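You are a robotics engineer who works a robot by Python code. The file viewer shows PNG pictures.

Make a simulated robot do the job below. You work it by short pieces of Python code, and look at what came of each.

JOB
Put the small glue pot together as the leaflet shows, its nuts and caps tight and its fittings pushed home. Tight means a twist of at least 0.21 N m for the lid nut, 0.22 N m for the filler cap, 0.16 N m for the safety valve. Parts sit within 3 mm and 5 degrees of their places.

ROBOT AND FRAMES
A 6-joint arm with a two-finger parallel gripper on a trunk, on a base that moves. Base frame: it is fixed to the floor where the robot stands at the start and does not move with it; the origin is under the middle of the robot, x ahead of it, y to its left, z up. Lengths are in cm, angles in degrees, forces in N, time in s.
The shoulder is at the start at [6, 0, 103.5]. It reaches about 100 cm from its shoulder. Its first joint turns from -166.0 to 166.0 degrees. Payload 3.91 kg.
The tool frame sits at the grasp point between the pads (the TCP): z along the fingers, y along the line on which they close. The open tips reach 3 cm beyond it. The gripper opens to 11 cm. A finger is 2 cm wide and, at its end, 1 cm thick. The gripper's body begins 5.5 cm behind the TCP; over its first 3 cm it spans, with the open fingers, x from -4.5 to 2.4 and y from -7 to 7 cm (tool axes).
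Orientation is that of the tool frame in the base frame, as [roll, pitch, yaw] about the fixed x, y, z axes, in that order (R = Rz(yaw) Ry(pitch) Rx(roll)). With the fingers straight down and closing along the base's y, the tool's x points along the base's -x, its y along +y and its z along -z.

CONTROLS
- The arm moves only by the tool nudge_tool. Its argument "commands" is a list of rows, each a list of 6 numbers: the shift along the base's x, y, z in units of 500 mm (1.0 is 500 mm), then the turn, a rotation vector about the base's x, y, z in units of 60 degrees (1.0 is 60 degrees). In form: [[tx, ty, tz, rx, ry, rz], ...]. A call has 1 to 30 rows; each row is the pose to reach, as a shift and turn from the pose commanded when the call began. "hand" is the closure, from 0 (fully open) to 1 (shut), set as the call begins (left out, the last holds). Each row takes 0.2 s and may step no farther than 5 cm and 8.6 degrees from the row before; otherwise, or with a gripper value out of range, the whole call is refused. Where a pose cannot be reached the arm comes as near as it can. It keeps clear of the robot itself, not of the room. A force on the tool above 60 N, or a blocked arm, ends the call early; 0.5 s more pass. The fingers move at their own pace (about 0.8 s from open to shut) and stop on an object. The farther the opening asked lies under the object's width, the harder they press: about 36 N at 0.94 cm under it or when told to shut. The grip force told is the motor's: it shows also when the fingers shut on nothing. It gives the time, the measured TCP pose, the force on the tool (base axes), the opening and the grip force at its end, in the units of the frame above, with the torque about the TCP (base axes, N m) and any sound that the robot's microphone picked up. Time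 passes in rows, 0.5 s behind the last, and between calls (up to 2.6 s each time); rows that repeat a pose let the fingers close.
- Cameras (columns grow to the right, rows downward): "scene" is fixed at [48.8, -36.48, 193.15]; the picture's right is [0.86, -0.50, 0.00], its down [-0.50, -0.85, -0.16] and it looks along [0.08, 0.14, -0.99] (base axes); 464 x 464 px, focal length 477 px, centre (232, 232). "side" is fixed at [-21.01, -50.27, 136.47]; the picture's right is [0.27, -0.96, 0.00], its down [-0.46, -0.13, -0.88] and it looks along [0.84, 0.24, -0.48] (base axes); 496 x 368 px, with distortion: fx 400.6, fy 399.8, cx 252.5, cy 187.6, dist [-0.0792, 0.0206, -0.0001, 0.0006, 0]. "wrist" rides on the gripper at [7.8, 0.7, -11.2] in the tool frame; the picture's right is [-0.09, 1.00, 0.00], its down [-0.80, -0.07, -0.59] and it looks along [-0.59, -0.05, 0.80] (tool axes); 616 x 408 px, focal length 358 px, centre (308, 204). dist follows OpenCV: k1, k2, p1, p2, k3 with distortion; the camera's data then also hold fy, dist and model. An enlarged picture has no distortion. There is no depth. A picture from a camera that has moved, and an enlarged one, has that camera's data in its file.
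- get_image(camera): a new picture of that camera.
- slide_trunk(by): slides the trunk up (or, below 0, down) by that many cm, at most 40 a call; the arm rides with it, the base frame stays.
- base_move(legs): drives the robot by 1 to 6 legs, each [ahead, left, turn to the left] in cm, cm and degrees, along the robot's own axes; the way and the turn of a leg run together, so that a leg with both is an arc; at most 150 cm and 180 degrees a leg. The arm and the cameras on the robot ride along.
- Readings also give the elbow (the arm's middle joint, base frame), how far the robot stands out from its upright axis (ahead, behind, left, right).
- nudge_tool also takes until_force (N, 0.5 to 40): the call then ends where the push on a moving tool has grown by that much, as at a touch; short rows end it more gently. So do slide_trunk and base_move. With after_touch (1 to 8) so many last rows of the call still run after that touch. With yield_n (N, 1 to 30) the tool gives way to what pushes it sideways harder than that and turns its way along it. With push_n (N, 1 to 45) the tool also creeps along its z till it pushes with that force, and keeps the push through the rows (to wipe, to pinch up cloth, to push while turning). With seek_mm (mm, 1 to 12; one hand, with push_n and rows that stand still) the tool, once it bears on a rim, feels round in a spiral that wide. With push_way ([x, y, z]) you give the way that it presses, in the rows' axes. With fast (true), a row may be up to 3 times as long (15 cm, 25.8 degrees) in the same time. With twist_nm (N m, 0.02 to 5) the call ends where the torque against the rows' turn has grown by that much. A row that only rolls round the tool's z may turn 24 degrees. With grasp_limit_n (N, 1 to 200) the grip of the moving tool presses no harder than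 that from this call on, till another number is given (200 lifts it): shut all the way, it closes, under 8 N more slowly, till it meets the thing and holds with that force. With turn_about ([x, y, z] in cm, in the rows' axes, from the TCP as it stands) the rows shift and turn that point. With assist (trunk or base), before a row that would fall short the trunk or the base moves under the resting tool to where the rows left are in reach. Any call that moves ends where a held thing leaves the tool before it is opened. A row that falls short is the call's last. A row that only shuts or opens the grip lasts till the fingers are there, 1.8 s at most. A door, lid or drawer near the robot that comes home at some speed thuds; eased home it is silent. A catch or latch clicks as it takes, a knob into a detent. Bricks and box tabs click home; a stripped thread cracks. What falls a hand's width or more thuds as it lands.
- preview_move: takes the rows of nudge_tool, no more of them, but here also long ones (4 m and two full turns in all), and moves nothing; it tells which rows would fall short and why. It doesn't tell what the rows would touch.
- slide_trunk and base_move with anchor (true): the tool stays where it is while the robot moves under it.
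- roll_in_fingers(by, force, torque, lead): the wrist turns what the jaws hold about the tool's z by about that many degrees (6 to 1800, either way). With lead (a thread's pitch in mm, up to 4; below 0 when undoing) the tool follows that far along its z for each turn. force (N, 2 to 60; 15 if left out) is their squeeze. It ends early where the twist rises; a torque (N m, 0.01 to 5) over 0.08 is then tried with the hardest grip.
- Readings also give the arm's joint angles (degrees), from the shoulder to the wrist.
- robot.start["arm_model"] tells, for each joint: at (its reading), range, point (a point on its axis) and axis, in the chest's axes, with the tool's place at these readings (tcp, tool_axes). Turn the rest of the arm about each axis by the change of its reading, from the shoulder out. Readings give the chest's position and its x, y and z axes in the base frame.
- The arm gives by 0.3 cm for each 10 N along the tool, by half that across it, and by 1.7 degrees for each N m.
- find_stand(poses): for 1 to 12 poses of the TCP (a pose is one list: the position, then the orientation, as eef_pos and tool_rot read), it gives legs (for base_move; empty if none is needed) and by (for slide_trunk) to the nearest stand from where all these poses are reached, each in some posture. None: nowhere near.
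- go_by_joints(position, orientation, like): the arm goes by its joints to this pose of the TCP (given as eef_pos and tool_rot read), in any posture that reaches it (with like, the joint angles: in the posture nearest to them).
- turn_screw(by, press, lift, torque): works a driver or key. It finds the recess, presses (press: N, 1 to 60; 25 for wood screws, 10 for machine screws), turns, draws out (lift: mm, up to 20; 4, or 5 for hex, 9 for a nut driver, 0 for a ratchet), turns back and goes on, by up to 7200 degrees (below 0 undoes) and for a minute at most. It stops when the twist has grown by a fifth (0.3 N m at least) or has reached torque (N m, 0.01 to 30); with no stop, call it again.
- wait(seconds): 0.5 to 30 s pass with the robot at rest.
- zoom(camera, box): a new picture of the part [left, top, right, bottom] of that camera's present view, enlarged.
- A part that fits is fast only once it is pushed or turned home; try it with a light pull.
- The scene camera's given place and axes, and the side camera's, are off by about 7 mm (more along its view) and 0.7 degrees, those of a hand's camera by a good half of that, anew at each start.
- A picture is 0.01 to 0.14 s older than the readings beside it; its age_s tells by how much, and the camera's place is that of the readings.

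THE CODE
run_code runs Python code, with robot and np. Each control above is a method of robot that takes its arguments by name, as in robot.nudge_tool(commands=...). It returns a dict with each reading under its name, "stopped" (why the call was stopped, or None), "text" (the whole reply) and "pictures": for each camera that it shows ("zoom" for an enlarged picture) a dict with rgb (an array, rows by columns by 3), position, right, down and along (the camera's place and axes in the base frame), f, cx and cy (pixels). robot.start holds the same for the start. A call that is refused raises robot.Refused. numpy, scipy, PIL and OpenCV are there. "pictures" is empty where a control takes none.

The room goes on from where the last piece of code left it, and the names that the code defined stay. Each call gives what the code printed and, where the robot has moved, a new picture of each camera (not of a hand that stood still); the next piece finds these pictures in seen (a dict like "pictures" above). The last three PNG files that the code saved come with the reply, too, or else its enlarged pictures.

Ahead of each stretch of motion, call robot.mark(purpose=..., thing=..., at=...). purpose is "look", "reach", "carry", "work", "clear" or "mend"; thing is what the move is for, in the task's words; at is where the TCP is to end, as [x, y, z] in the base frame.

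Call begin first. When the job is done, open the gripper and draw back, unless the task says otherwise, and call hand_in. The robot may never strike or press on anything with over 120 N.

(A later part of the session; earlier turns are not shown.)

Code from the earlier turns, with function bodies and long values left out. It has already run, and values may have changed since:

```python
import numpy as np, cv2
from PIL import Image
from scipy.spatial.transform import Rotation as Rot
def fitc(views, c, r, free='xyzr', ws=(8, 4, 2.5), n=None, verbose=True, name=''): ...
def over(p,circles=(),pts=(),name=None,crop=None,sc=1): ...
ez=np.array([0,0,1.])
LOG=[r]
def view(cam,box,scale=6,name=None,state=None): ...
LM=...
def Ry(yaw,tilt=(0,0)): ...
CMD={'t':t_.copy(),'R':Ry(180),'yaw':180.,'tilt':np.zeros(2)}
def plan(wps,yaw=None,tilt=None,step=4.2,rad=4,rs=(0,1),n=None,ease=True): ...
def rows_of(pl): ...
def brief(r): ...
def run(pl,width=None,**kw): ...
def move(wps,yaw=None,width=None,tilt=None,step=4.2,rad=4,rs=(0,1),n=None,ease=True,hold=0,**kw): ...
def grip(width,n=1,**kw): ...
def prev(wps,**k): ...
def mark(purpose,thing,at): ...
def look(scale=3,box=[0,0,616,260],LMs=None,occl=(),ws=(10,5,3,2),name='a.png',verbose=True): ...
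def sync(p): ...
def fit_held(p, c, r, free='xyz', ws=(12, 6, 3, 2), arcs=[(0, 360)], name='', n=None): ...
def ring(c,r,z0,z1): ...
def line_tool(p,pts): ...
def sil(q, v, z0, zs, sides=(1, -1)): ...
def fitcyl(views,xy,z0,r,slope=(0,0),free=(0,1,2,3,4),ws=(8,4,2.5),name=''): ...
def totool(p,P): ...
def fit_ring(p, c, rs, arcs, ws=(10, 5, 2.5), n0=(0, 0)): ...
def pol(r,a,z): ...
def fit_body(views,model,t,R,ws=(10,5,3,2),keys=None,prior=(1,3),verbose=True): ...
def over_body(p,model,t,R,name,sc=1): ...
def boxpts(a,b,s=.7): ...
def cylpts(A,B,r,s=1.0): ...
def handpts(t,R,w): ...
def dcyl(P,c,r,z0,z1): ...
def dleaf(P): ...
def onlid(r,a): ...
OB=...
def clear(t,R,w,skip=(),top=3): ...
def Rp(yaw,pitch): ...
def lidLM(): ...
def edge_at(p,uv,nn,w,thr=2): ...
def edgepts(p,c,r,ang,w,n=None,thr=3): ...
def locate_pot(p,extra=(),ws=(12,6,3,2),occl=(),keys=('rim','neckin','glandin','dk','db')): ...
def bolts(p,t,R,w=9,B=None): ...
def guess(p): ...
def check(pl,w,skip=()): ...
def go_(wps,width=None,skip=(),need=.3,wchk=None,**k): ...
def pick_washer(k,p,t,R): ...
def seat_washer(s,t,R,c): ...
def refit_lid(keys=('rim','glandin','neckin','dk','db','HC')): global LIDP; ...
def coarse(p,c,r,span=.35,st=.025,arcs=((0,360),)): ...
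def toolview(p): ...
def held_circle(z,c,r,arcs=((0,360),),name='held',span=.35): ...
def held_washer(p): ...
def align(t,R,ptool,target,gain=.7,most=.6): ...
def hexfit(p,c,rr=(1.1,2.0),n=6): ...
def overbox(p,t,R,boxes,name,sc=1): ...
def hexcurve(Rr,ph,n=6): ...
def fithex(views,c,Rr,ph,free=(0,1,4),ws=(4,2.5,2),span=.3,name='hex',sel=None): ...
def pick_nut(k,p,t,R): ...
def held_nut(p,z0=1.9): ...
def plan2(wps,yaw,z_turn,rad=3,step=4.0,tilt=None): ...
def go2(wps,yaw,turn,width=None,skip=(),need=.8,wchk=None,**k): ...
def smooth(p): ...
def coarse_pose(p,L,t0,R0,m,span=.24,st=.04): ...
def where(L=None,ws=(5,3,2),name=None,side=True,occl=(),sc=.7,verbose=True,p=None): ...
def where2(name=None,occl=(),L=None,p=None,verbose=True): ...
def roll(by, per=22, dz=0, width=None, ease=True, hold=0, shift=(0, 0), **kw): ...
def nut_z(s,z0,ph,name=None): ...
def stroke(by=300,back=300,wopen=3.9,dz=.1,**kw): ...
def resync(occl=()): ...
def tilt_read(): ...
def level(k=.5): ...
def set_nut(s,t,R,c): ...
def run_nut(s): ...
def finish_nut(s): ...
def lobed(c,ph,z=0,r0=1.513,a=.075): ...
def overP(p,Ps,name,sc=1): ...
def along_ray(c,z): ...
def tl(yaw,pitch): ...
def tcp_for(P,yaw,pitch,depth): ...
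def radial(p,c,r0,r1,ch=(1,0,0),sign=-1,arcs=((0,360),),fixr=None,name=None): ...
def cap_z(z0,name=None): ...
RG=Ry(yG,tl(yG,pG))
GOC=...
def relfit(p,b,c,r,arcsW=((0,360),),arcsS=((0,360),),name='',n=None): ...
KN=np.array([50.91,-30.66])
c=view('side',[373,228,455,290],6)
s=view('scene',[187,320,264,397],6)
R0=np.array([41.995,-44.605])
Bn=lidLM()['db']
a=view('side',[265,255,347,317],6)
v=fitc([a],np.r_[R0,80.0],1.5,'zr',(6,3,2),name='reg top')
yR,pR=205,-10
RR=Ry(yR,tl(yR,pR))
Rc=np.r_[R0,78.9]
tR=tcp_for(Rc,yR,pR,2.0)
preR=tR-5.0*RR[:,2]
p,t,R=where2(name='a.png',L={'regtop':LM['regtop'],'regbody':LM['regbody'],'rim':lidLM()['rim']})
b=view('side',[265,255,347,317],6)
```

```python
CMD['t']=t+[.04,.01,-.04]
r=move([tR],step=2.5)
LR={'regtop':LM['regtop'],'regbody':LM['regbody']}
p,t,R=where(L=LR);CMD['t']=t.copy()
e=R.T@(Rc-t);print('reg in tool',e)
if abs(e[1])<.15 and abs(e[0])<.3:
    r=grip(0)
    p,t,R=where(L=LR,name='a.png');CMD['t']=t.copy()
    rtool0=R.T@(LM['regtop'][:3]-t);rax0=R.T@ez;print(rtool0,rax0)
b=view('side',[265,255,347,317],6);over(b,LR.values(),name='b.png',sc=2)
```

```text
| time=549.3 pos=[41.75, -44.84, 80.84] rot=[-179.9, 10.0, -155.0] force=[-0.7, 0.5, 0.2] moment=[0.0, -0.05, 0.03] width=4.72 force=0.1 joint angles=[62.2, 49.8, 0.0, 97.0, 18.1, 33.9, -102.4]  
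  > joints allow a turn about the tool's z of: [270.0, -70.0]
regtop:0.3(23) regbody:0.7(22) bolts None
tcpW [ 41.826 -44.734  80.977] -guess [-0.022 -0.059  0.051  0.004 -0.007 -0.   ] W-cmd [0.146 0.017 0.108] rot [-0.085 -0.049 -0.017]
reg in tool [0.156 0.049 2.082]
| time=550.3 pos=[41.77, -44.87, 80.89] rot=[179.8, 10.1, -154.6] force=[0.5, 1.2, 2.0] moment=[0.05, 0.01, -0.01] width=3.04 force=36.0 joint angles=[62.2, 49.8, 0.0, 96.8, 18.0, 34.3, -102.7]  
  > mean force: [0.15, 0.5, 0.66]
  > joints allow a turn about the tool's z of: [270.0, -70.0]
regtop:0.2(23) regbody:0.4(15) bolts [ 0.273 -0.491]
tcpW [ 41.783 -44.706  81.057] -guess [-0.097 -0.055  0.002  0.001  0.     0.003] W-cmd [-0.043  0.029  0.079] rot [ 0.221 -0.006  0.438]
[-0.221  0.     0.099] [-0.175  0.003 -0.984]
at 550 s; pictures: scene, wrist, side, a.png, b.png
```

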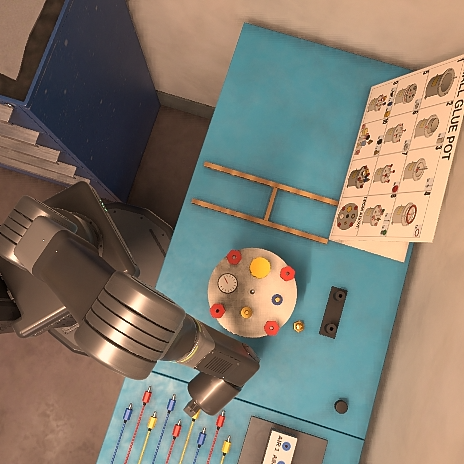

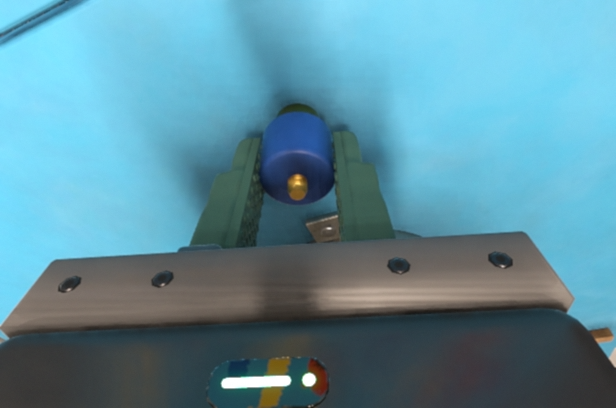

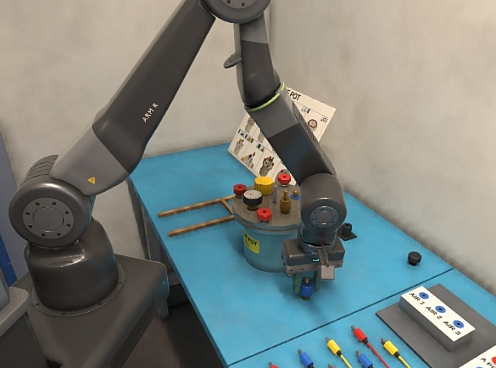

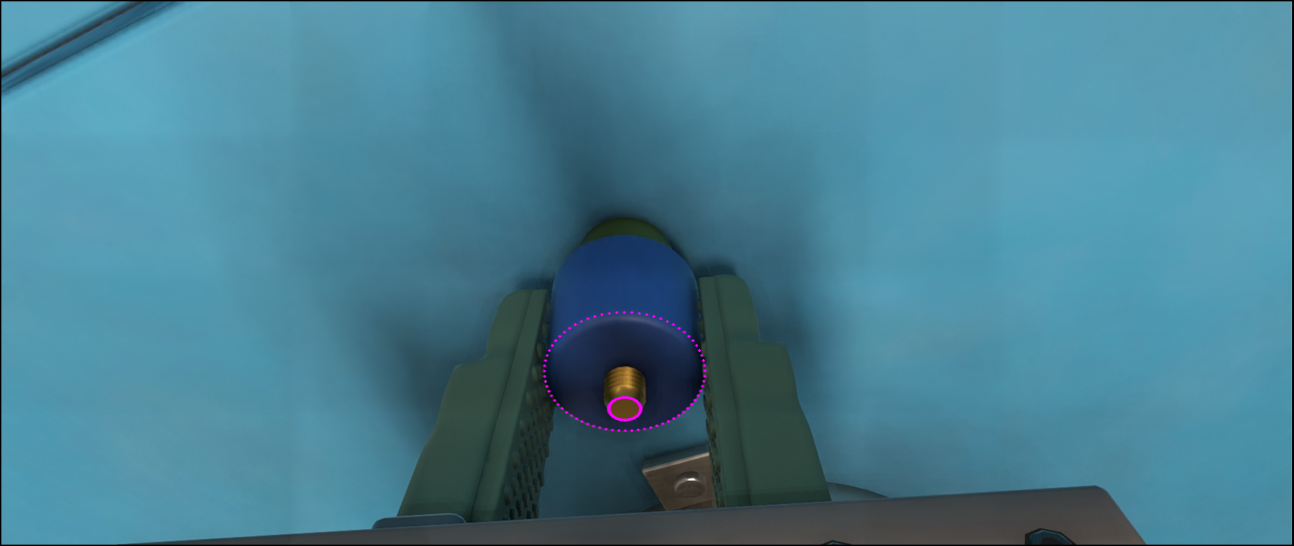

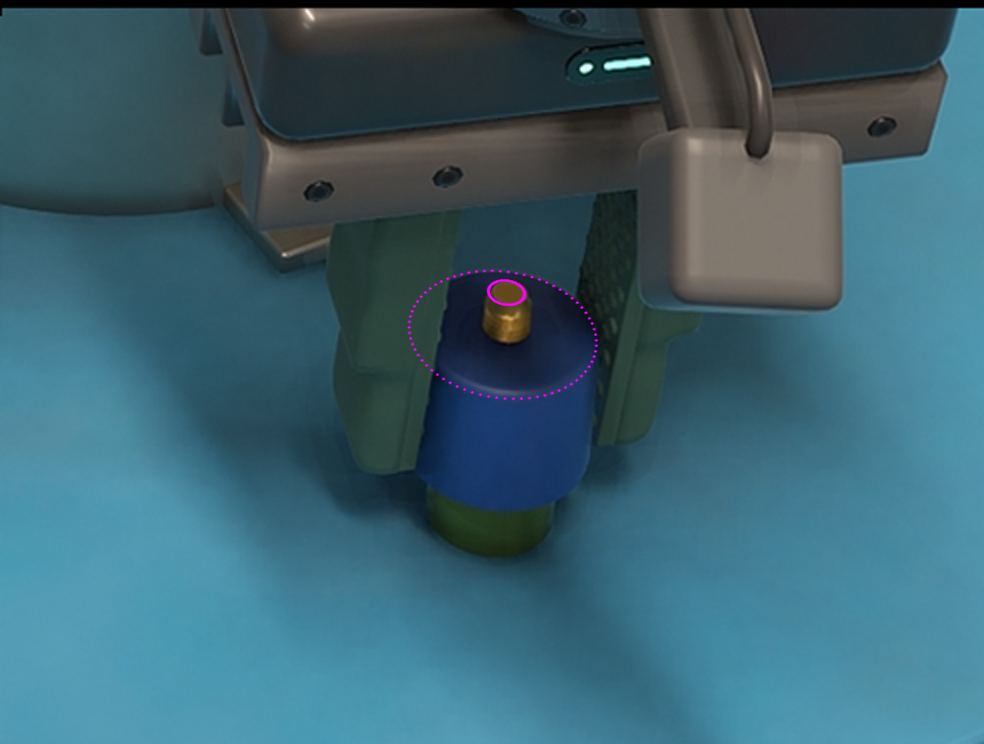

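```python
LMR={k:LM.pop(k) for k in('regtop','regbody')};OB.pop('reg')
rb=rtool0-4.95*rax0
tBn=np.r_[Bn[:2],92.5]-RR@rb;print(tBn)
mark('carry','regulator',tBn-[0,0,2.05])
def occ(ptool,ax,segs): 
    M=Rot.align_vectors([ax],[[0,0,1]])[0].as_matrix()
    return [np.array([ptool+M@np.array([r_*np.cos(a),r_*np.sin(a),z]) for a in np.linspace(0,6.28,24) for z in (z0,z1)]) for r_,z0,z1 in segs]
ROC=occ(rtool0,rax0,[(1.8,-.7,-3.6),(1.35,-3.4,-5.1),(.6,.2,-1)])
r=go2([t+[-.3,-.2,5],[42.5,-44.8,100.6],np.r_[tBn[:2],100.8],tBn],yR,(0,1),skip=(),need=.9,rad=3.2,step=4,wchk=3.1)
p,t,R=where2(name='a.png',occl=ROC)
b=view('side',[250,165,332,227],6);Image.fromarray(b['rgb']).resize((984,744)).save('b.png')
```

```text
[ 58.077 -38.9    97.509]
clearance [((2.2, 'finger', 'dipnip'), 8), ((2.4, 'finger', 'shaft'), 11), ((2.5, 'finger', 'shaft'), 10)] rows 12
| time=553.1 pos=[58.11, -38.83, 97.36] rot=[179.8, 10.1, -154.6] force=[-0.4, 0.0, -0.2] moment=[-0.02, -0.01, 0.01] width=3.04 force=36.1 joint angles=[40.9, 33.6, 0.0, 88.6, 11.4, 54.3, -72.7]  
  > joints allow a turn about the tool's z of: [240.0, -100.0]
rim:0.2(28) HC:0.2(15)
tcpW [ 58.204 -38.731  97.43 ] W-read [0.094 0.099 0.07 ] rot [-0.244  0.164  0.003]
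tcpW [ 58.204 -38.731  97.43 ] vs stiff [0.016 0.019 0.004] W-cmd [ 0.126  0.169 -0.079]
at 553 s; pictures: scene, wrist, side, a.png, b.png
```

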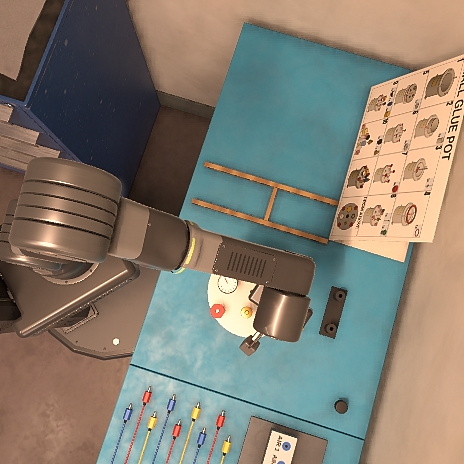

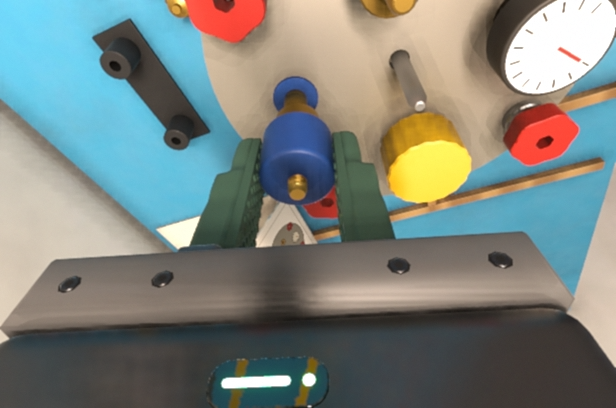

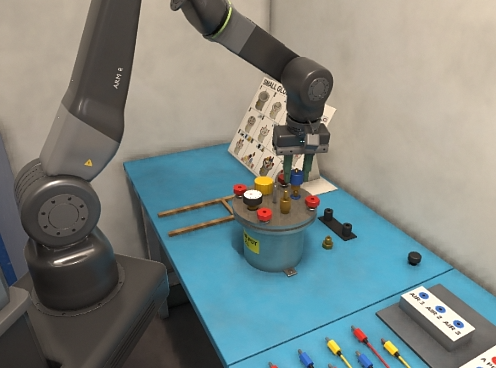

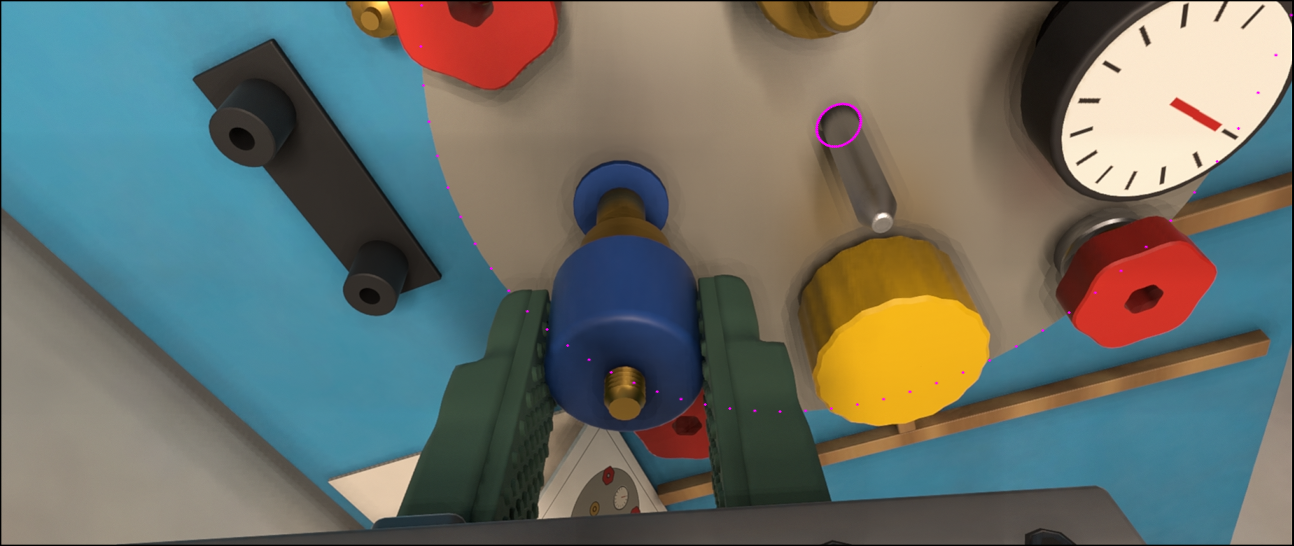

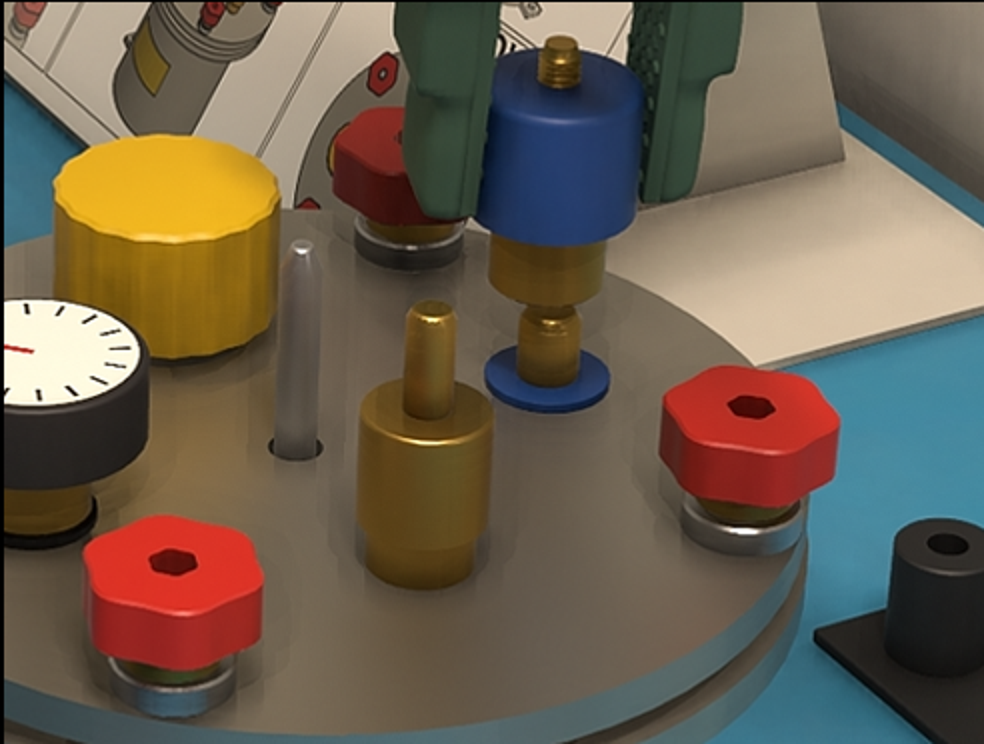

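```python
d0=t+R@rtool0;print('pred top',d0,'axis',R@rax0,'mouth',t+R@rb)
D=relfit(p,b,d0,.3,name='stud')
Bb=relfit(p,b,Bn[:3],Bn[3],arcsW=((110,300),),arcsS=((50,330),),name='disc')
c1=fitcyl([(b,d0[2]-4.7,d0[2]-4.1)],d0[:2],d0[2]-4.4,1.15,free=(1,4),ws=(4,2.5),name='collar side')
c2=fitcyl([(b,90.7,91.4)],Bn[:2],91,.6,free=(1,4),ws=(4,2.5),name='nipple side')
m1=fitc([(p,165,245)],t+R@rb,1.15,'xy',(4,2.5),name='mouth wrist');m2=fitc([(b,110,270)],t+R@rb,1.15,'yz',(4,2.5),name='mouth side')
over(b,[D,Bb,np.r_[t+R@rb,1.15]],name='b.png',sc=2);over(p,[D,Bb,np.r_[t+R@rb,1.15]],name='a.png',sc=.7)
```

```text
pred top [ 58.415 -38.63   97.37 ] axis [0.003 0.004 1.   ] mouth [ 58.401 -38.651  92.42 ]
stud wrist [58.421, -38.631, 97.37, 0.3] med 0.10 inl 1.00 n 117
stud side [58.448, -38.648, 97.37, 0.3] med 0.23 inl 1.00 n 117
stud both [58.393, -38.642, 97.4, 0.3] med 0.14 inl 0.99 n 235
disc wrist [58.263, -38.808, 90.426, 1.212] med 0.37 inl 0.91 n 56
disc side [58.352, -38.814, 90.426, 1.212] med 0.32 inl 0.91 n 76
disc both [58.246, -38.82, 90.468, 1.212] med 0.44 inl 0.78 n 123
collar side [58.415, -38.66, 0.0, 0.0, 1.076] med 0.06 inl 1.00 n 50
nipple side [58.289, -38.813, 0.0, 0.0, 0.586] med 0.15 inl 1.00 n 50
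mouth wrist [58.466, -38.614, 92.42, 1.15] med 0.15 inl 1.00 n 25
mouth side [58.401, -38.68, 92.506, 1.15] med 0.41 inl 0.90 n 50
at 553 s; pictures: b.png, a.png
```

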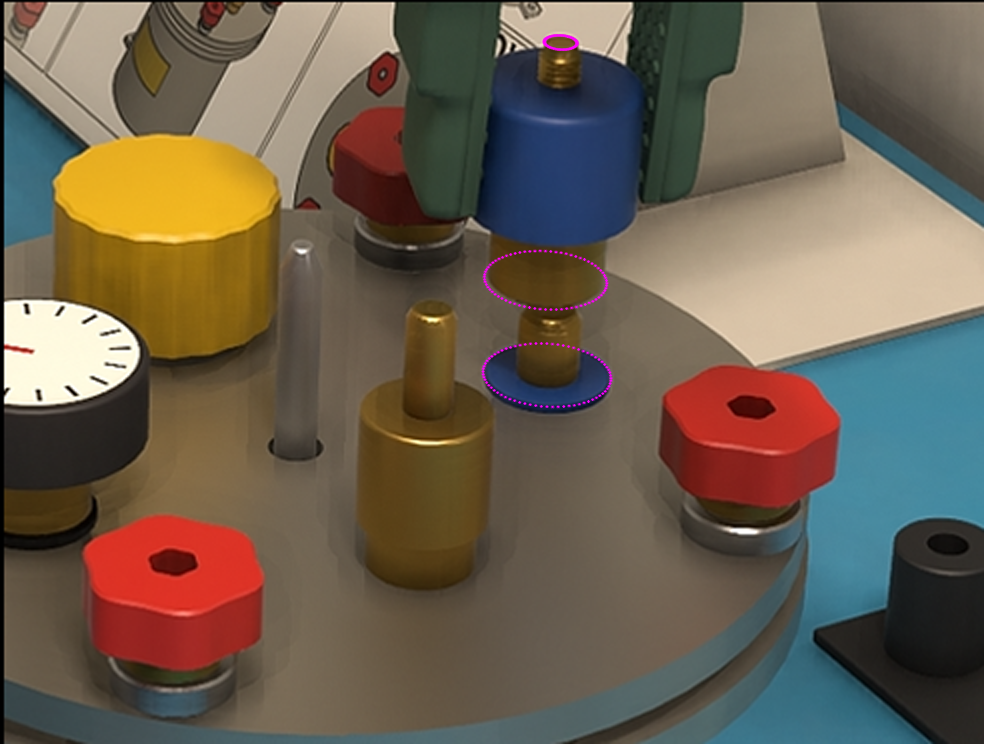

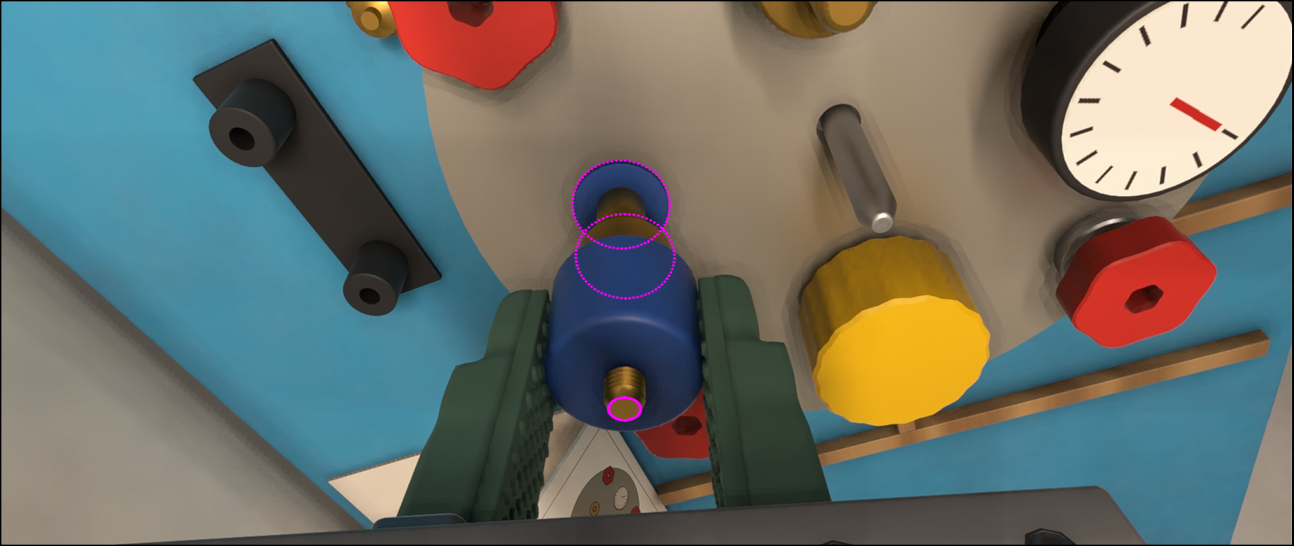

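```python
BN=np.array([58.28,-38.815]);CMD['t']=t.copy();e=BN-np.array([58.39,-38.655])
r=move([np.r_[t[:2]+.8*e,t[2]-.3]],n=2,ease=False)
p,t,R=where2(occl=ROC);CMD['t']=t.copy()
b=view('side',[250,165,332,227],6)
d0=t+R@rtool0;D=relfit(p,b,d0,.3,name='stud')
c1=fitcyl([(b,d0[2]-4.7,d0[2]-4.1)],d0[:2],d0[2]-4.4,1.08,free=(1,4),ws=(4,2.5),name='collar side')
mouth=np.r_[D[0]-.005,c1[1]];e=BN-mouth;print('misfit',e)
if np.linalg.norm(e)<.07:
    mark('work','regulator',t-[0,0,1.7])
    r=move([t+[.5*e[0],.5*e[1],-2.05]],n=9,ease=False,until_force=6)
    p,t,R=where2(occl=ROC);b=view('side',[250,165,332,227],6);D=relfit(p,b,t+R@rtool0,.3,name='stud')
over(b,[D,np.r_[BN,90.43,1.21]],name='b.png',sc=2)
```

```text
| time=554.0 pos=[57.85, -39.07, 97.07] rot=[179.8, 10.1, -154.6] force=[-0.9, 0.5, -1.0] moment=[-0.02, 0.0, -0.01] width=3.04 force=35.9 joint angles=[41.3, 33.9, 0.0, 88.6, 11.4, 54.0, -73.2]  
  > joints allow a turn about the tool's z of: [240.0, -100.0]
rim:0.2(27) HC:0.2(16)
tcpW [ 57.965 -39.     97.178] W-read [0.115 0.07  0.108] rot [-0.294  0.161  0.007]
tcpW [ 57.965 -39.     97.178] vs stiff [0.008 0.025 0.022] W-cmd [-0.151 -0.141  0.048]
stud wrist [58.18, -38.899, 97.118, 0.3] med 0.10 inl 1.00 n 117
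stud side [58.19, -38.925, 97.118, 0.3] med 0.18 inl 1.00 n 110
stud both [58.163, -38.906, 97.136, 0.3] med 0.15 inl 0.97 n 231
collar side [58.177, -38.926, 0.0, 0.0, 1.078] med 0.16 inl 1.00 n 50
misfit [0.122 0.111]
at 554 s; pictures: scene, wrist, side, b.png
```

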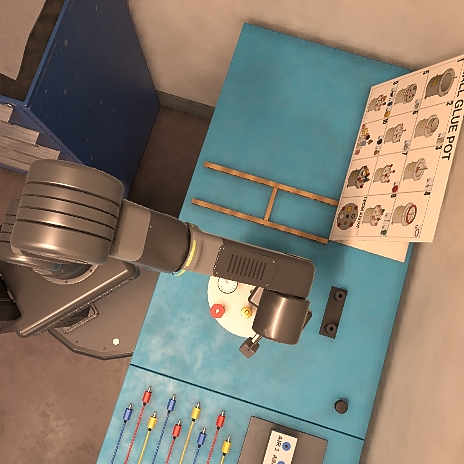

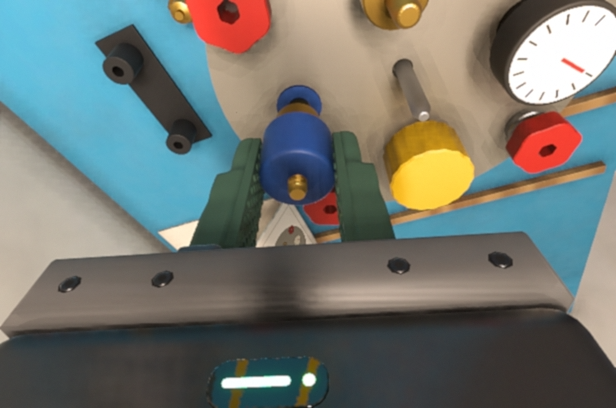

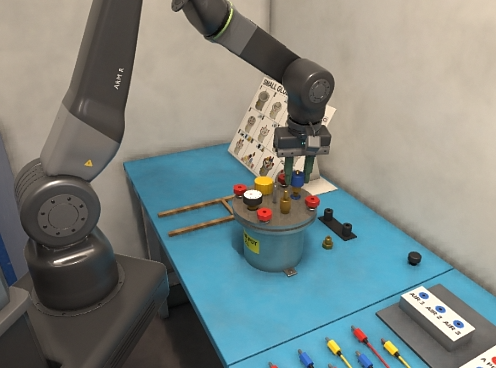

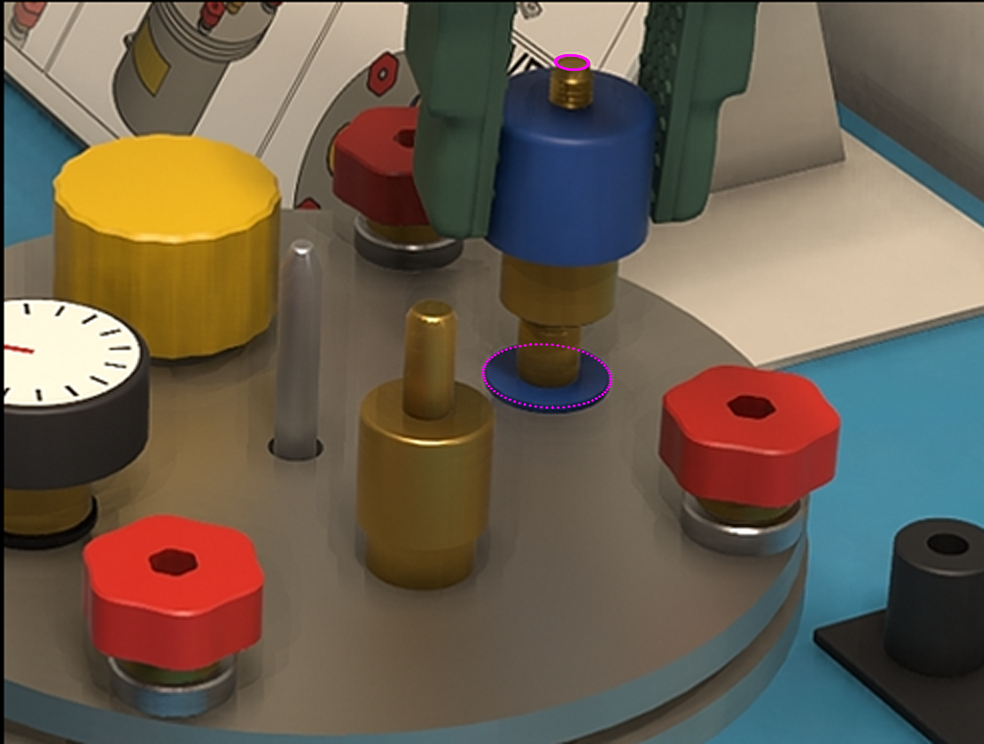

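```python
r=move([t+[.055,.05,-.25]],n=2,ease=False)
def regcheck():
    global p,t,R,b,D,e
    p,t,R=where2(occl=ROC);CMD['t']=t.copy()
    b=view('side',[250,165,332,227],6)
    d0=t+R@rtool0;D=relfit(p,b,d0,.3,name='stud')
    c1=fitcyl([(b,d0[2]-4.7,d0[2]-4.1)],d0[:2],d0[2]-4.4,1.08,free=(1,4),ws=(4,2.5),name='collar side')
    mouth=np.r_[D[0]-.005,c1[1]];e=BN-mouth;print('misfit',e)
regcheck()
if np.linalg.norm(e)<.09:
    mark('work','regulator',t-[0,0,1.45])
    r=move([t+[.3*e[0],.3*e[1],-1.85]],n=8,ease=False,until_force=7)
    regcheck()
over(b,[D,np.r_[BN,90.43,1.21]],name='b.png',sc=2)
```

```text
| time=554.7 pos=[57.87, -38.94, 96.81] rot=[179.8, 10.0, -154.6] force=[-0.2, 1.1, -0.8] moment=[-0.02, -0.04, 0.0] width=3.04 force=35.6 joint angles=[41.2, 34.2, 0.0, 88.7, 11.5, 53.7, -73.1]  
  > joints allow a turn about the tool's z of: [240.0, -100.0]
rim:0.2(25) HC:0.2(16)
tcpW [ 58.073 -38.936  96.935] W-read [0.203 0.004 0.125] rot [-0.248  0.109  0.004]
tcpW [ 58.073 -38.936  96.935] vs stiff [0.008 0.018 0.011] W-cmd [0.053 0.014 0.007]
stud wrist [58.291, -38.833, 96.875, 0.3] med 0.10 inl 1.00 n 117
stud side [58.316, -38.848, 96.875, 0.3] med 0.17 inl 1.00 n 118
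stud both [58.265, -38.844, 96.903, 0.3] med 0.13 inl 0.98 n 236
collar side [58.285, -38.852, 0.0, 0.0, 1.072] med 0.07 inl 1.00 n 50
misfit [0.02  0.037]
| time=556.8 pos=[57.96, -38.95, 95.3] rot=[179.9, 10.1, -154.4] force=[3.0, 5.1, -0.8] moment=[-0.11, -0.05, 0.07] width=3.04 force=35.6 joint angles=[41.3, 35.5, 0.0, 89.2, 12.1, 51.8, -74.0] STOP: stopped in row 8: the force on the tool changed by as much as was asked; the commanded pose now lies on the row's line, as far along as the tool got
  > joints allow a turn about the tool's z of: [240.0, -100.0]
  > heard: snap
  > stopped in row 8: the force on the tool changed by as much as was asked; the commanded pose now lies on the row's line, as far along as the tool got
rim:0.2(24) HC:0.2(16)
tcpW [ 58.127 -38.88   95.501] W-read [0.167 0.07  0.201] rot [-0.063  0.002  0.002]
tcpW [ 58.127 -38.88   95.501] vs stiff [-0.001  0.005  0.006] W-cmd [ 0.037 -0.08   0.081]
stud wrist [58.35, -38.774, 95.442, 0.3] med 0.09 inl 0.99 n 118
stud side [58.364, -38.808, 95.442, 0.3] med 0.16 inl 1.00 n 114
stud both [58.329, -38.783, 95.464, 0.3] med 0.15 inl 0.96 n 231
collar side [58.338, -38.809, 0.0, 0.0, 1.085] med 0.08 inl 1.00 n 50
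misfit [-0.044 -0.006]
at 557 s; pictures: scene, wrist, side, b.png
```

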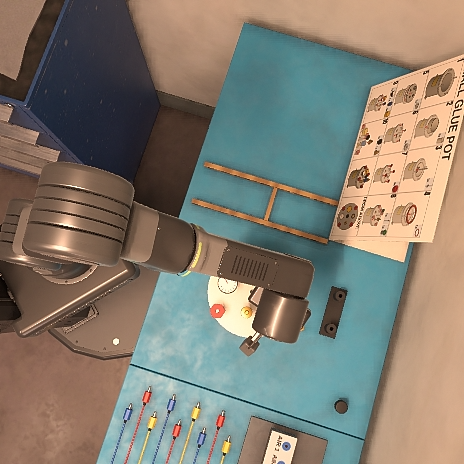

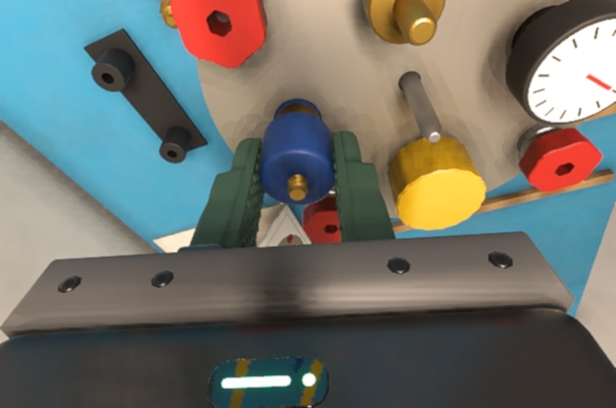

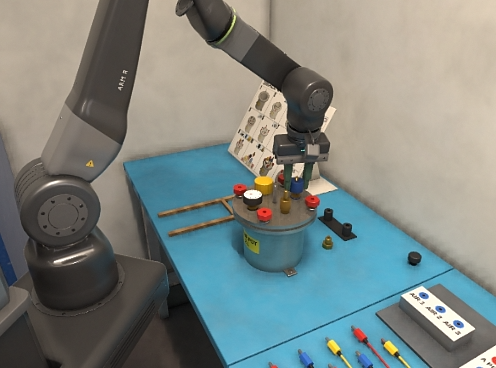

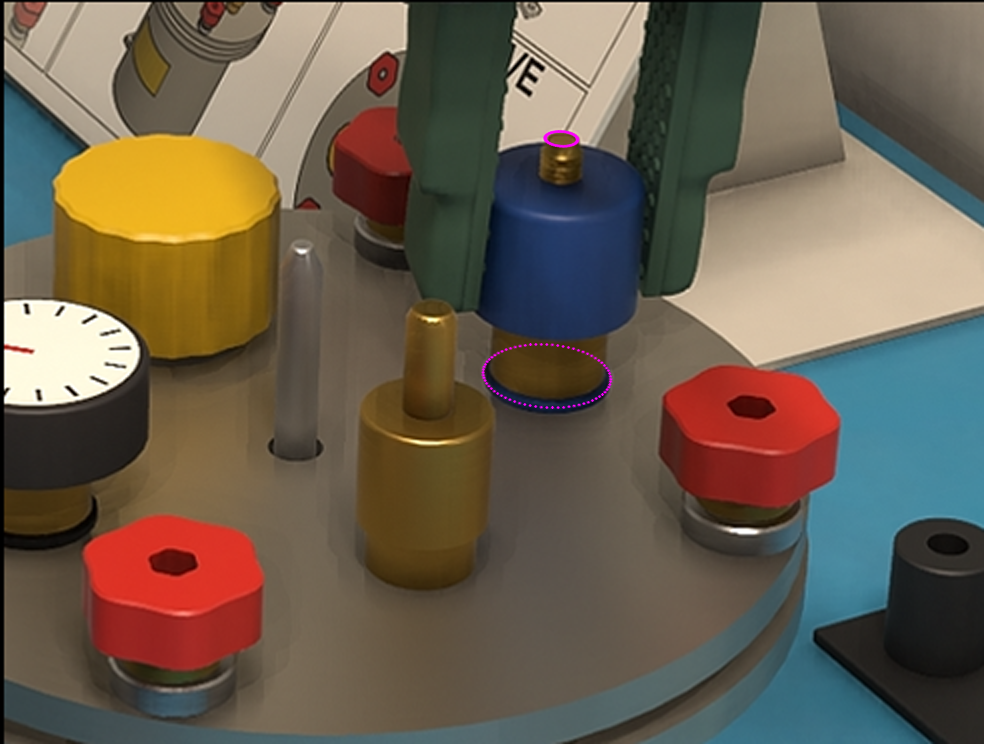

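```python
CMD.pop('lost',None);t0_=t+[.03,.06,0]
r=move([t0_+[0,0,-.45]],n=2,ease=False,hold=2)
r=move([t0_+[0,0,.17]],n=2,ease=False,hold=2)
regcheck()
over(b,[D,np.r_[BN,90.43,1.21]],name='b.png',sc=2)
```

```text
| time=557.6 pos=[57.95, -38.95, 95.3] rot=[179.9, 10.3, -154.6] force=[0.6, 2.8, 10.6] moment=[0.02, 0.01, -0.01] width=3.04 force=35.6 joint angles=[41.3, 35.7, 0.0, 89.1, 12.1, 51.8, -74.0]  
  > mean force: [1.26, 3.23, 10.43]
  > joints allow a turn about the tool's z of: [240.0, -100.0]
| time=558.5 pos=[57.95, -38.95, 95.3] rot=[179.8, 10.3, -154.6] force=[1.9, 1.5, -5.5] moment=[-0.11, -0.05, -0.05] width=3.04 force=35.9 joint angles=[41.3, 35.5, 0.0, 89.3, 12.1, 51.8, -74.1]  
  > mean force: [2.35, 3.9, -5.02]
  > joints allow a turn about the tool's z of: [240.0, -100.0]
rim:0.3(23) HC:0.2(16)
tcpW [ 58.107 -38.888  95.5  ] W-read [0.157 0.062 0.2  ] rot [-0.241  0.021  0.006]
tcpW [ 58.107 -38.888  95.5  ] vs stiff [ 0.011  0.025 -0.011] W-cmd [-0.05  -0.068 -0.171]
stud wrist [58.333, -38.781, 95.441, 0.3] med 0.08 inl 0.98 n 118
stud side [58.367, -38.807, 95.441, 0.3] med 0.17 inl 0.98 n 114
stud both [58.294, -38.796, 95.481, 0.3] med 0.16 inl 0.99 n 231
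collar side [58.319, -38.812, 0.0, 0.0, 1.085] med 0.07 inl 1.00 n 50
misfit [-0.009 -0.003]
at 559 s; pictures: scene, wrist, side, b.png
```

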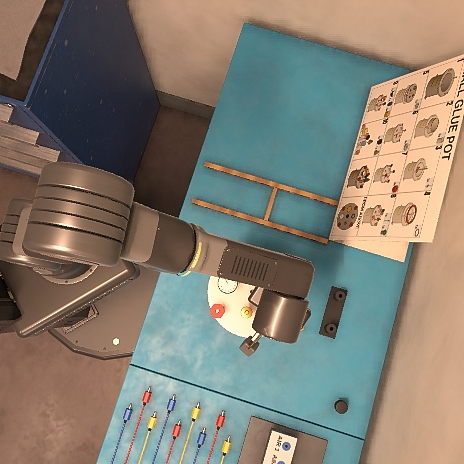

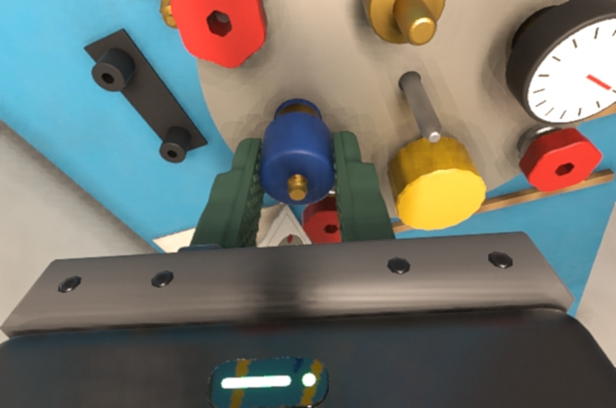

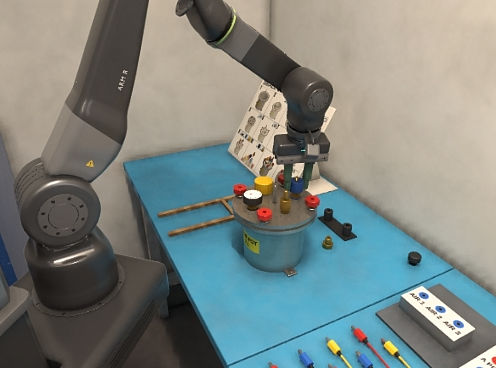

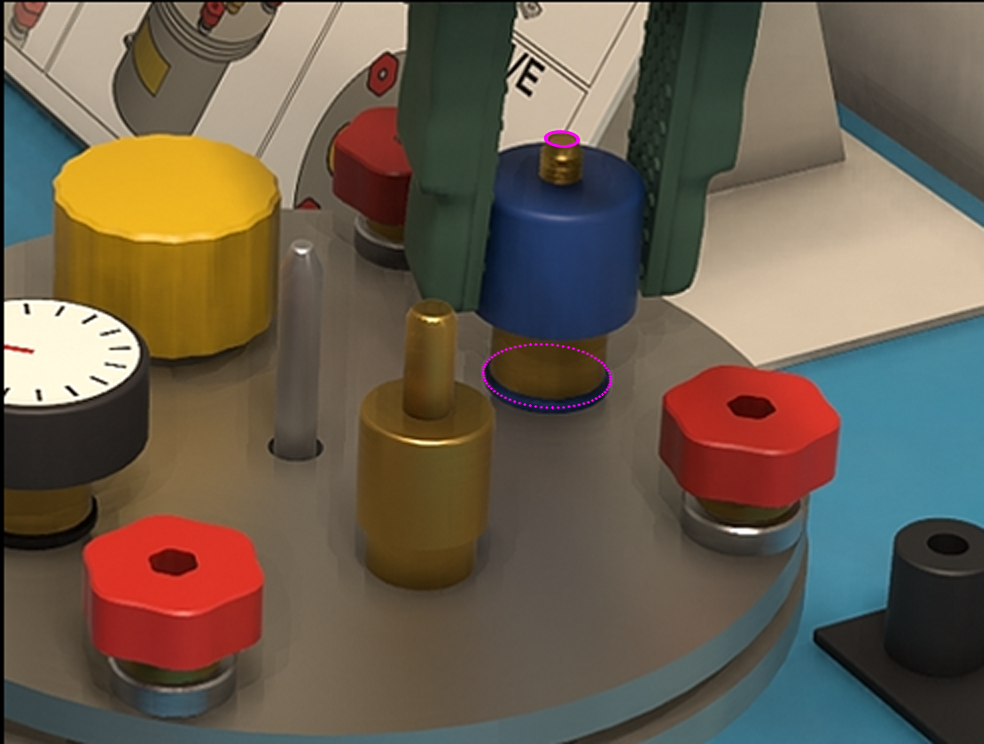

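```python
SN=np.array([58.31,-38.80,95.46])
OB.pop('nipB');OB['reg']=(SN[:2],1.6,90.4,94.65);OB['regstud']=(SN[:2],.4,94.6,95.5)
s=view('scene',[330,150,440,245],6);Image.fromarray(np.rot90(s['rgb'],1)).resize((855,990)).save('a.png')
for l in LOG:
    if 325<l['time']<395: print(l['time'],l['eef_pos'],l['tool_rot'][2],l['ft_force'],l['moment'],l['gripper_width'],l['joint angles'][6],str(l['stopped'])[:50],[x for x in l['text'].split('\n') if 'heard' in x or 'rolled' in x])
V0=np.array([60.77,-47.19])
for yaw in (-90,-75,-63,-50,-35,270,285,297):
  for pitch in (0,-6,-10,-14):
    if yaw<0: print(yaw,pitch,clear(tcp_for(np.r_[V0,76.9],yaw,pitch,2.5),Ry(yaw,tl(yaw,pitch)),3.8,('valve',),3)[0])
```

```text
325.8 [53.68, -43.28, 94.88] -8.9 [-2.7, -2.2, 2.0] [0.01, 0.02, 0.0] 3.1 144.8 None []
328.3 [53.7, -43.08, 94.94] -8.9 [-1.1, 0.8, 0.4] [0.0, -0.02, -0.04] 3.9 144.7 None []
331.6 [53.77, -43.01, 94.79] -68.9 [0.2, 0.0, -0.1] [-0.02, -0.02, 0.02] 3.9 -155.2 None []
332.3 [53.81, -42.97, 94.84] -68.9 [0.0, -0.7, 0.4] [0.02, 0.0, 0.01] 3.08 -155.1 None []
335.9 [53.69, -43.2, 94.71] -8.9 [-3.3, -7.0, 0.4] [0.0, 0.0, 0.04] 3.08 144.9 None []
337.5 [53.68, -43.19, 94.67] -9.0 [0.6, -0.2, -0.5] [0.04, -0.01, 0.0] 3.87 144.8 None []
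340.7 [53.75, -43.0, 94.52] -68.8 [0.0, 0.0, 0.0] [-0.02, 0.03, 0.04] 3.87 -155.3 None []
341.5 [53.8, -43.02, 94.55] -68.8 [1.6, 1.3, 0.1] [0.04, -0.09, 0.03] 3.09 -155.4 None []
345.1 [53.56, -43.19, 94.68] -8.9 [-2.9, -5.4, 1.3] [-0.18, 0.11, 0.04] 3.09 145.0 None []
346.7 [53.57, -43.19, 94.65] -9.0 [-0.5, 0.8, -0.3] [-0.01, 0.02, -0.04] 3.86 144.9 None []
349.9 [53.81, -43.13, 94.42] -68.7 [0.5, -0.6, 0.2] [-0.01, 0.01, 0.02] 3.86 -155.2 None []
375.9 [53.92, -43.44, 94.51] 131.4 [0.5, 0.7, -0.2] [-0.02, -0.03, 0.01] 4.82 4.7 the twist at the wrist rose to the torque asked fo ['fingers rolled: 269.0']
377.9 [66.7, -51.4, 97.08] 131.9 [-0.1, -0.3, 0.2] [0.0, 0.01, 0.02] 4.2 6.8 None []
379.2 [66.61, -51.49, 91.72] 131.9 [-0.1, 0.1, 0.2] [0.04, 0.02, -0.01] 4.2 6.7 None []
380.4 [66.59, -51.5, 91.72] 131.9 [0.0, -0.3, 0.0] [0.03, 0.03, 0.0] 2.27 6.6 None []
383.6 [51.13, -37.93, 107.61] 139.7 [1.0, 0.9, -0.4] [0.01, 0.0, 0.01] 2.27 -1.2 None []
385.1 [51.05, -37.97, 105.44] 139.7 [0.4, 0.6, -0.5] [0.0, 0.01, 0.01] 2.27 -1.3 None []
390.5 [51.05, -37.89, 94.07] 139.7 [1.2, 2.1, -1.6] [0.0, 0.03, 0.04] 2.27 -1.2 stopped in row 22: the force on the tool changed b ['heard: snap']
391.6 [51.05, -37.89, 94.07] 139.7 [1.7, 4.3, 7.1] [0.03, 0.02, -0.02] 2.27 -1.4 None []
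392.9 [51.05, -37.89, 94.07] 139.8 [2.1, 2.9, -5.6] [-0.03, -0.05, -0.02] 2.27 -1.3 None []
394.8 [51.02, -37.94, 94.05] 139.8 [-0.5, -1.3, -0.8] [-0.02, 0.05, 0.01] 3.16 -1.3 None []
-90 0 [(-1.0, 'body', 'flange'), (0.1, 'body', 'nutC'), (1.7, 'body', 'pot')]
-90 -6 [(0.1, 'body', 'flange'), (1.5, 'body', 'nutC'), (2.6, 'body', 'pot')]
-90 -10 [(0.8, 'body', 'flange'), (2.3, 'body', 'nutC'), (2.5, 'finger', 'sock2')]
-90 -14 [(1.5, 'body', 'flange'), (2.4, 'finger', 'sock2'), (2.9, 'body', 'nutC')]
-75 0 [(-0.5, 'body', 'flange'), (1.0, 'body', 'nutC'), (2.2, 'body', 'pot')]
-75 -6 [(0.7, 'body', 'flange'), (1.9, 'body', 'nutC'), (3.2, 'body', 'pot')]
-75 -10 [(1.4, 'body', 'flange'), (2.5, 'body', 'nutC'), (3.1, 'finger', 'sock2')]
-75 -14 [(2.1, 'body', 'flange'), (2.8, 'finger', 'sock2'), (3.2, 'body', 'nutC')]
-63 0 [(-0.2, 'body', 'flange'), (0.8, 'body', 'nutC'), (2.5, 'body', 'reg')]
-63 -6 [(1.0, 'body', 'flange'), (2.1, 'body', 'nutC'), (3.5, 'body', 'pot')]
-63 -10 [(1.7, 'body', 'flange'), (2.9, 'body', 'nutC'), (3.7, 'finger', 'sock2')]
-63 -14 [(2.4, 'body', 'flange'), (3.4, 'finger', 'sock2'), (3.7, 'body', 'nutC')]
-50 0 [(-0.5, 'body', 'flange'), (1.3, 'body', 'nutC'), (1.9, 'body', 'reg')]
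-50 -6 [(0.7, 'body', 'flange'), (2.6, 'body', 'nutC'), (3.1, 'body', 'pot')]
-50 -10 [(1.4, 'body', 'flange'), (3.5, 'body', 'nutC'), (3.8, 'body', 'pot')]
-50 -14 [(2.0, 'body', 'flange'), (4.0, 'finger', 'sock2'), (4.3, 'body', 'nutC')]
-35 0 [(-1.0, 'body', 'flange'), (1.7, 'body', 'pot'), (1.7, 'body', 'nutC')]
-35 -6 [(0.1, 'body', 'flange'), (2.6, 'body', 'pot'), (2.9, 'body', 'reg')]
-35 -10 [(0.7, 'body', 'flange'), (3.2, 'body', 'pot'), (3.6, 'body', 'reg')]
-35 -14 [(1.4, 'body', 'flange'), (3.8, 'body', 'pot'), (4.4, 'body', 'reg')]
at 559 s; pictures: a.png
```

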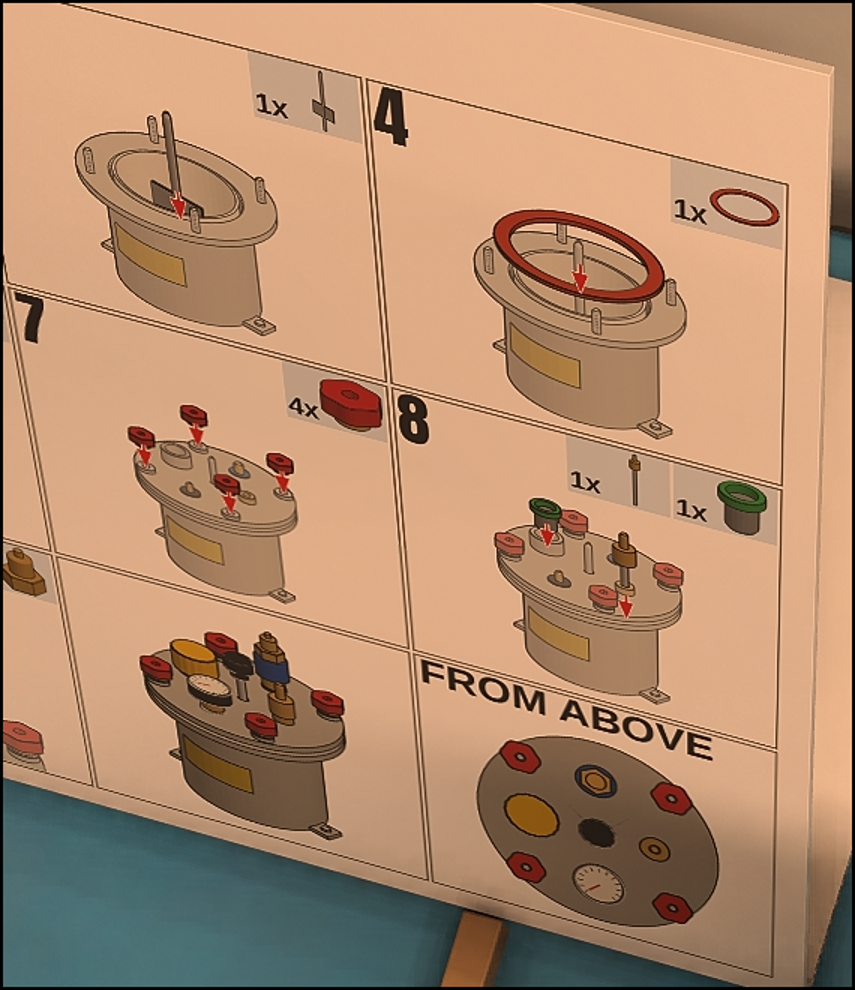

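```python
s=view('scene',[335,95,412,175],6);Image.fromarray(np.rot90(s['rgb'],1)).resize((960,924)).save('a.png')
for l in LOG:
    if 308<l['time']<326 or 145<l['time']<200: print(l['time'],l['eef_pos'],l['tool_rot'][2],l['ft_force'],l['moment'],l['gripper_width'],l['joint angles'][6],str(l['stopped'])[:50],[x for x in l['text'].split('\n') if 'heard' in x or 'rolled' in x])
b=view('side',[290,212,372,274],6);s=view('scene',[262,288,339,365],6)
Image.fromarray(np.hstack([b['rgb'][100:280,150:330],s['rgb'][140:320,130:310]])).resize((1080,540),Image.BICUBIC).save('b.png')
```

```text
145.6 [41.42, -26.3, 82.15] 136.0 [0.9, 0.3, -0.3] [0.01, 0.06, 0.03] 4.19 6.0 None []
147.2 [41.43, -26.16, 79.56] 136.1 [-0.3, -1.0, 0.2] [0.02, 0.01, 0.02] 4.19 5.0 None []
148.2 [41.45, -26.12, 79.55] 136.0 [0.4, -0.1, 1.2] [0.0, -0.01, 0.01] 3.06 9.6 None []
153.4 [46.23, -34.61, 95.84] -67.9 [-0.9, 0.0, -0.7] [0.02, 0.02, 0.03] 3.06 -154.7 None []
155.2 [45.99, -34.44, 94.87] -67.9 [2.1, 1.5, -0.9] [-0.04, -0.03, -0.02] 3.06 -154.8 stopped in row 7: the force on the tool changed by []
158.8 [46.02, -34.5, 94.77] -7.8 [0.3, -1.4, 0.7] [-0.04, 0.0, 0.0] 3.06 145.3 None []
159.7 [46.01, -34.52, 94.64] -7.8 [-0.2, -0.1, 0.4] [0.0, -0.01, -0.03] 3.87 145.2 None []
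162.8 [46.1, -34.46, 94.68] -67.9 [-0.2, -0.9, 0.2] [-0.02, 0.01, -0.01] 3.87 -154.4 None []
163.6 [46.07, -34.49, 94.63] -68.0 [0.2, -0.2, -0.4] [-0.04, -0.04, 0.01] 3.1 -154.5 None []
167.2 [45.92, -34.41, 94.41] -8.1 [-1.7, -0.6, 4.1] [-0.03, 0.01, 0.03] 3.1 145.7 None []
168.8 [45.97, -34.43, 94.4] -8.4 [-0.6, 0.4, -0.1] [-0.02, 0.02, -0.01] 3.9 145.9 None []
172.0 [46.18, -34.47, 94.59] -67.7 [0.0, -0.3, -0.8] [0.0, 0.0, 0.0] 3.9 -155.0 None []
172.8 [46.03, -34.52, 94.73] -67.7 [-1.9, 0.2, 0.1] [-0.01, 0.06, 0.03] 3.08 -154.9 None []
176.4 [45.99, -34.58, 94.46] -8.2 [-3.8, -3.3, 1.3] [-0.05, 0.02, 0.03] 3.08 145.7 None []
178.0 [46.03, -34.62, 94.46] -8.7 [0.5, -0.1, -0.6] [-0.02, 0.02, 0.0] 3.87 146.0 None []
181.5 [46.07, -34.54, 94.59] -67.8 [0.1, -0.2, 0.0] [-0.02, -0.02, -0.02] 3.87 -155.0 None []
198.3 [46.06, -34.52, 94.55] 128.4 [0.2, 0.3, 0.5] [0.01, -0.02, 0.0] 4.86 8.5 the twist at the wrist rose to the torque asked fo ['fingers rolled: 221.0']
308.6 [54.72, -26.59, 94.65] 89.9 [-0.6, 0.6, -0.6] [-0.01, -0.02, 0.01] 4.86 64.6 the twist at the wrist rose to the torque asked fo ['fingers rolled: 205.0']
312.0 [43.65, -50.9, 81.95] 141.3 [-0.1, -0.3, -0.1] [0.02, -0.02, -0.03] 4.19 -19.7 None []
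313.5 [43.71, -51.09, 79.77] 141.3 [-0.9, -0.8, -0.1] [-0.01, 0.01, 0.01] 4.19 -19.6 None []
314.5 [43.83, -51.16, 79.74] 141.4 [0.4, 0.2, 2.4] [-0.05, 0.0, 0.02] 3.1 -19.7 None []
319.6 [54.09, -43.45, 96.05] -68.9 [-0.2, 0.4, -0.8] [-0.05, 0.0, 0.0] 3.1 -155.3 None []
320.3 [53.95, -43.13, 95.79] -68.8 [1.1, 0.0, -0.4] [0.0, 0.0, -0.02] 3.1 -155.2 None []
322.1 [53.78, -42.99, 95.08] -68.8 [0.8, 1.7, -1.0] [-0.03, -0.02, 0.01] 3.1 -155.2 stopped in row 7: the force on the tool changed by []
325.8 [53.68, -43.28, 94.88] -8.9 [-2.7, -2.2, 2.0] [0.01, 0.02, 0.0] 3.1 144.8 None []
at 559 s; pictures: a.png, b.png
```

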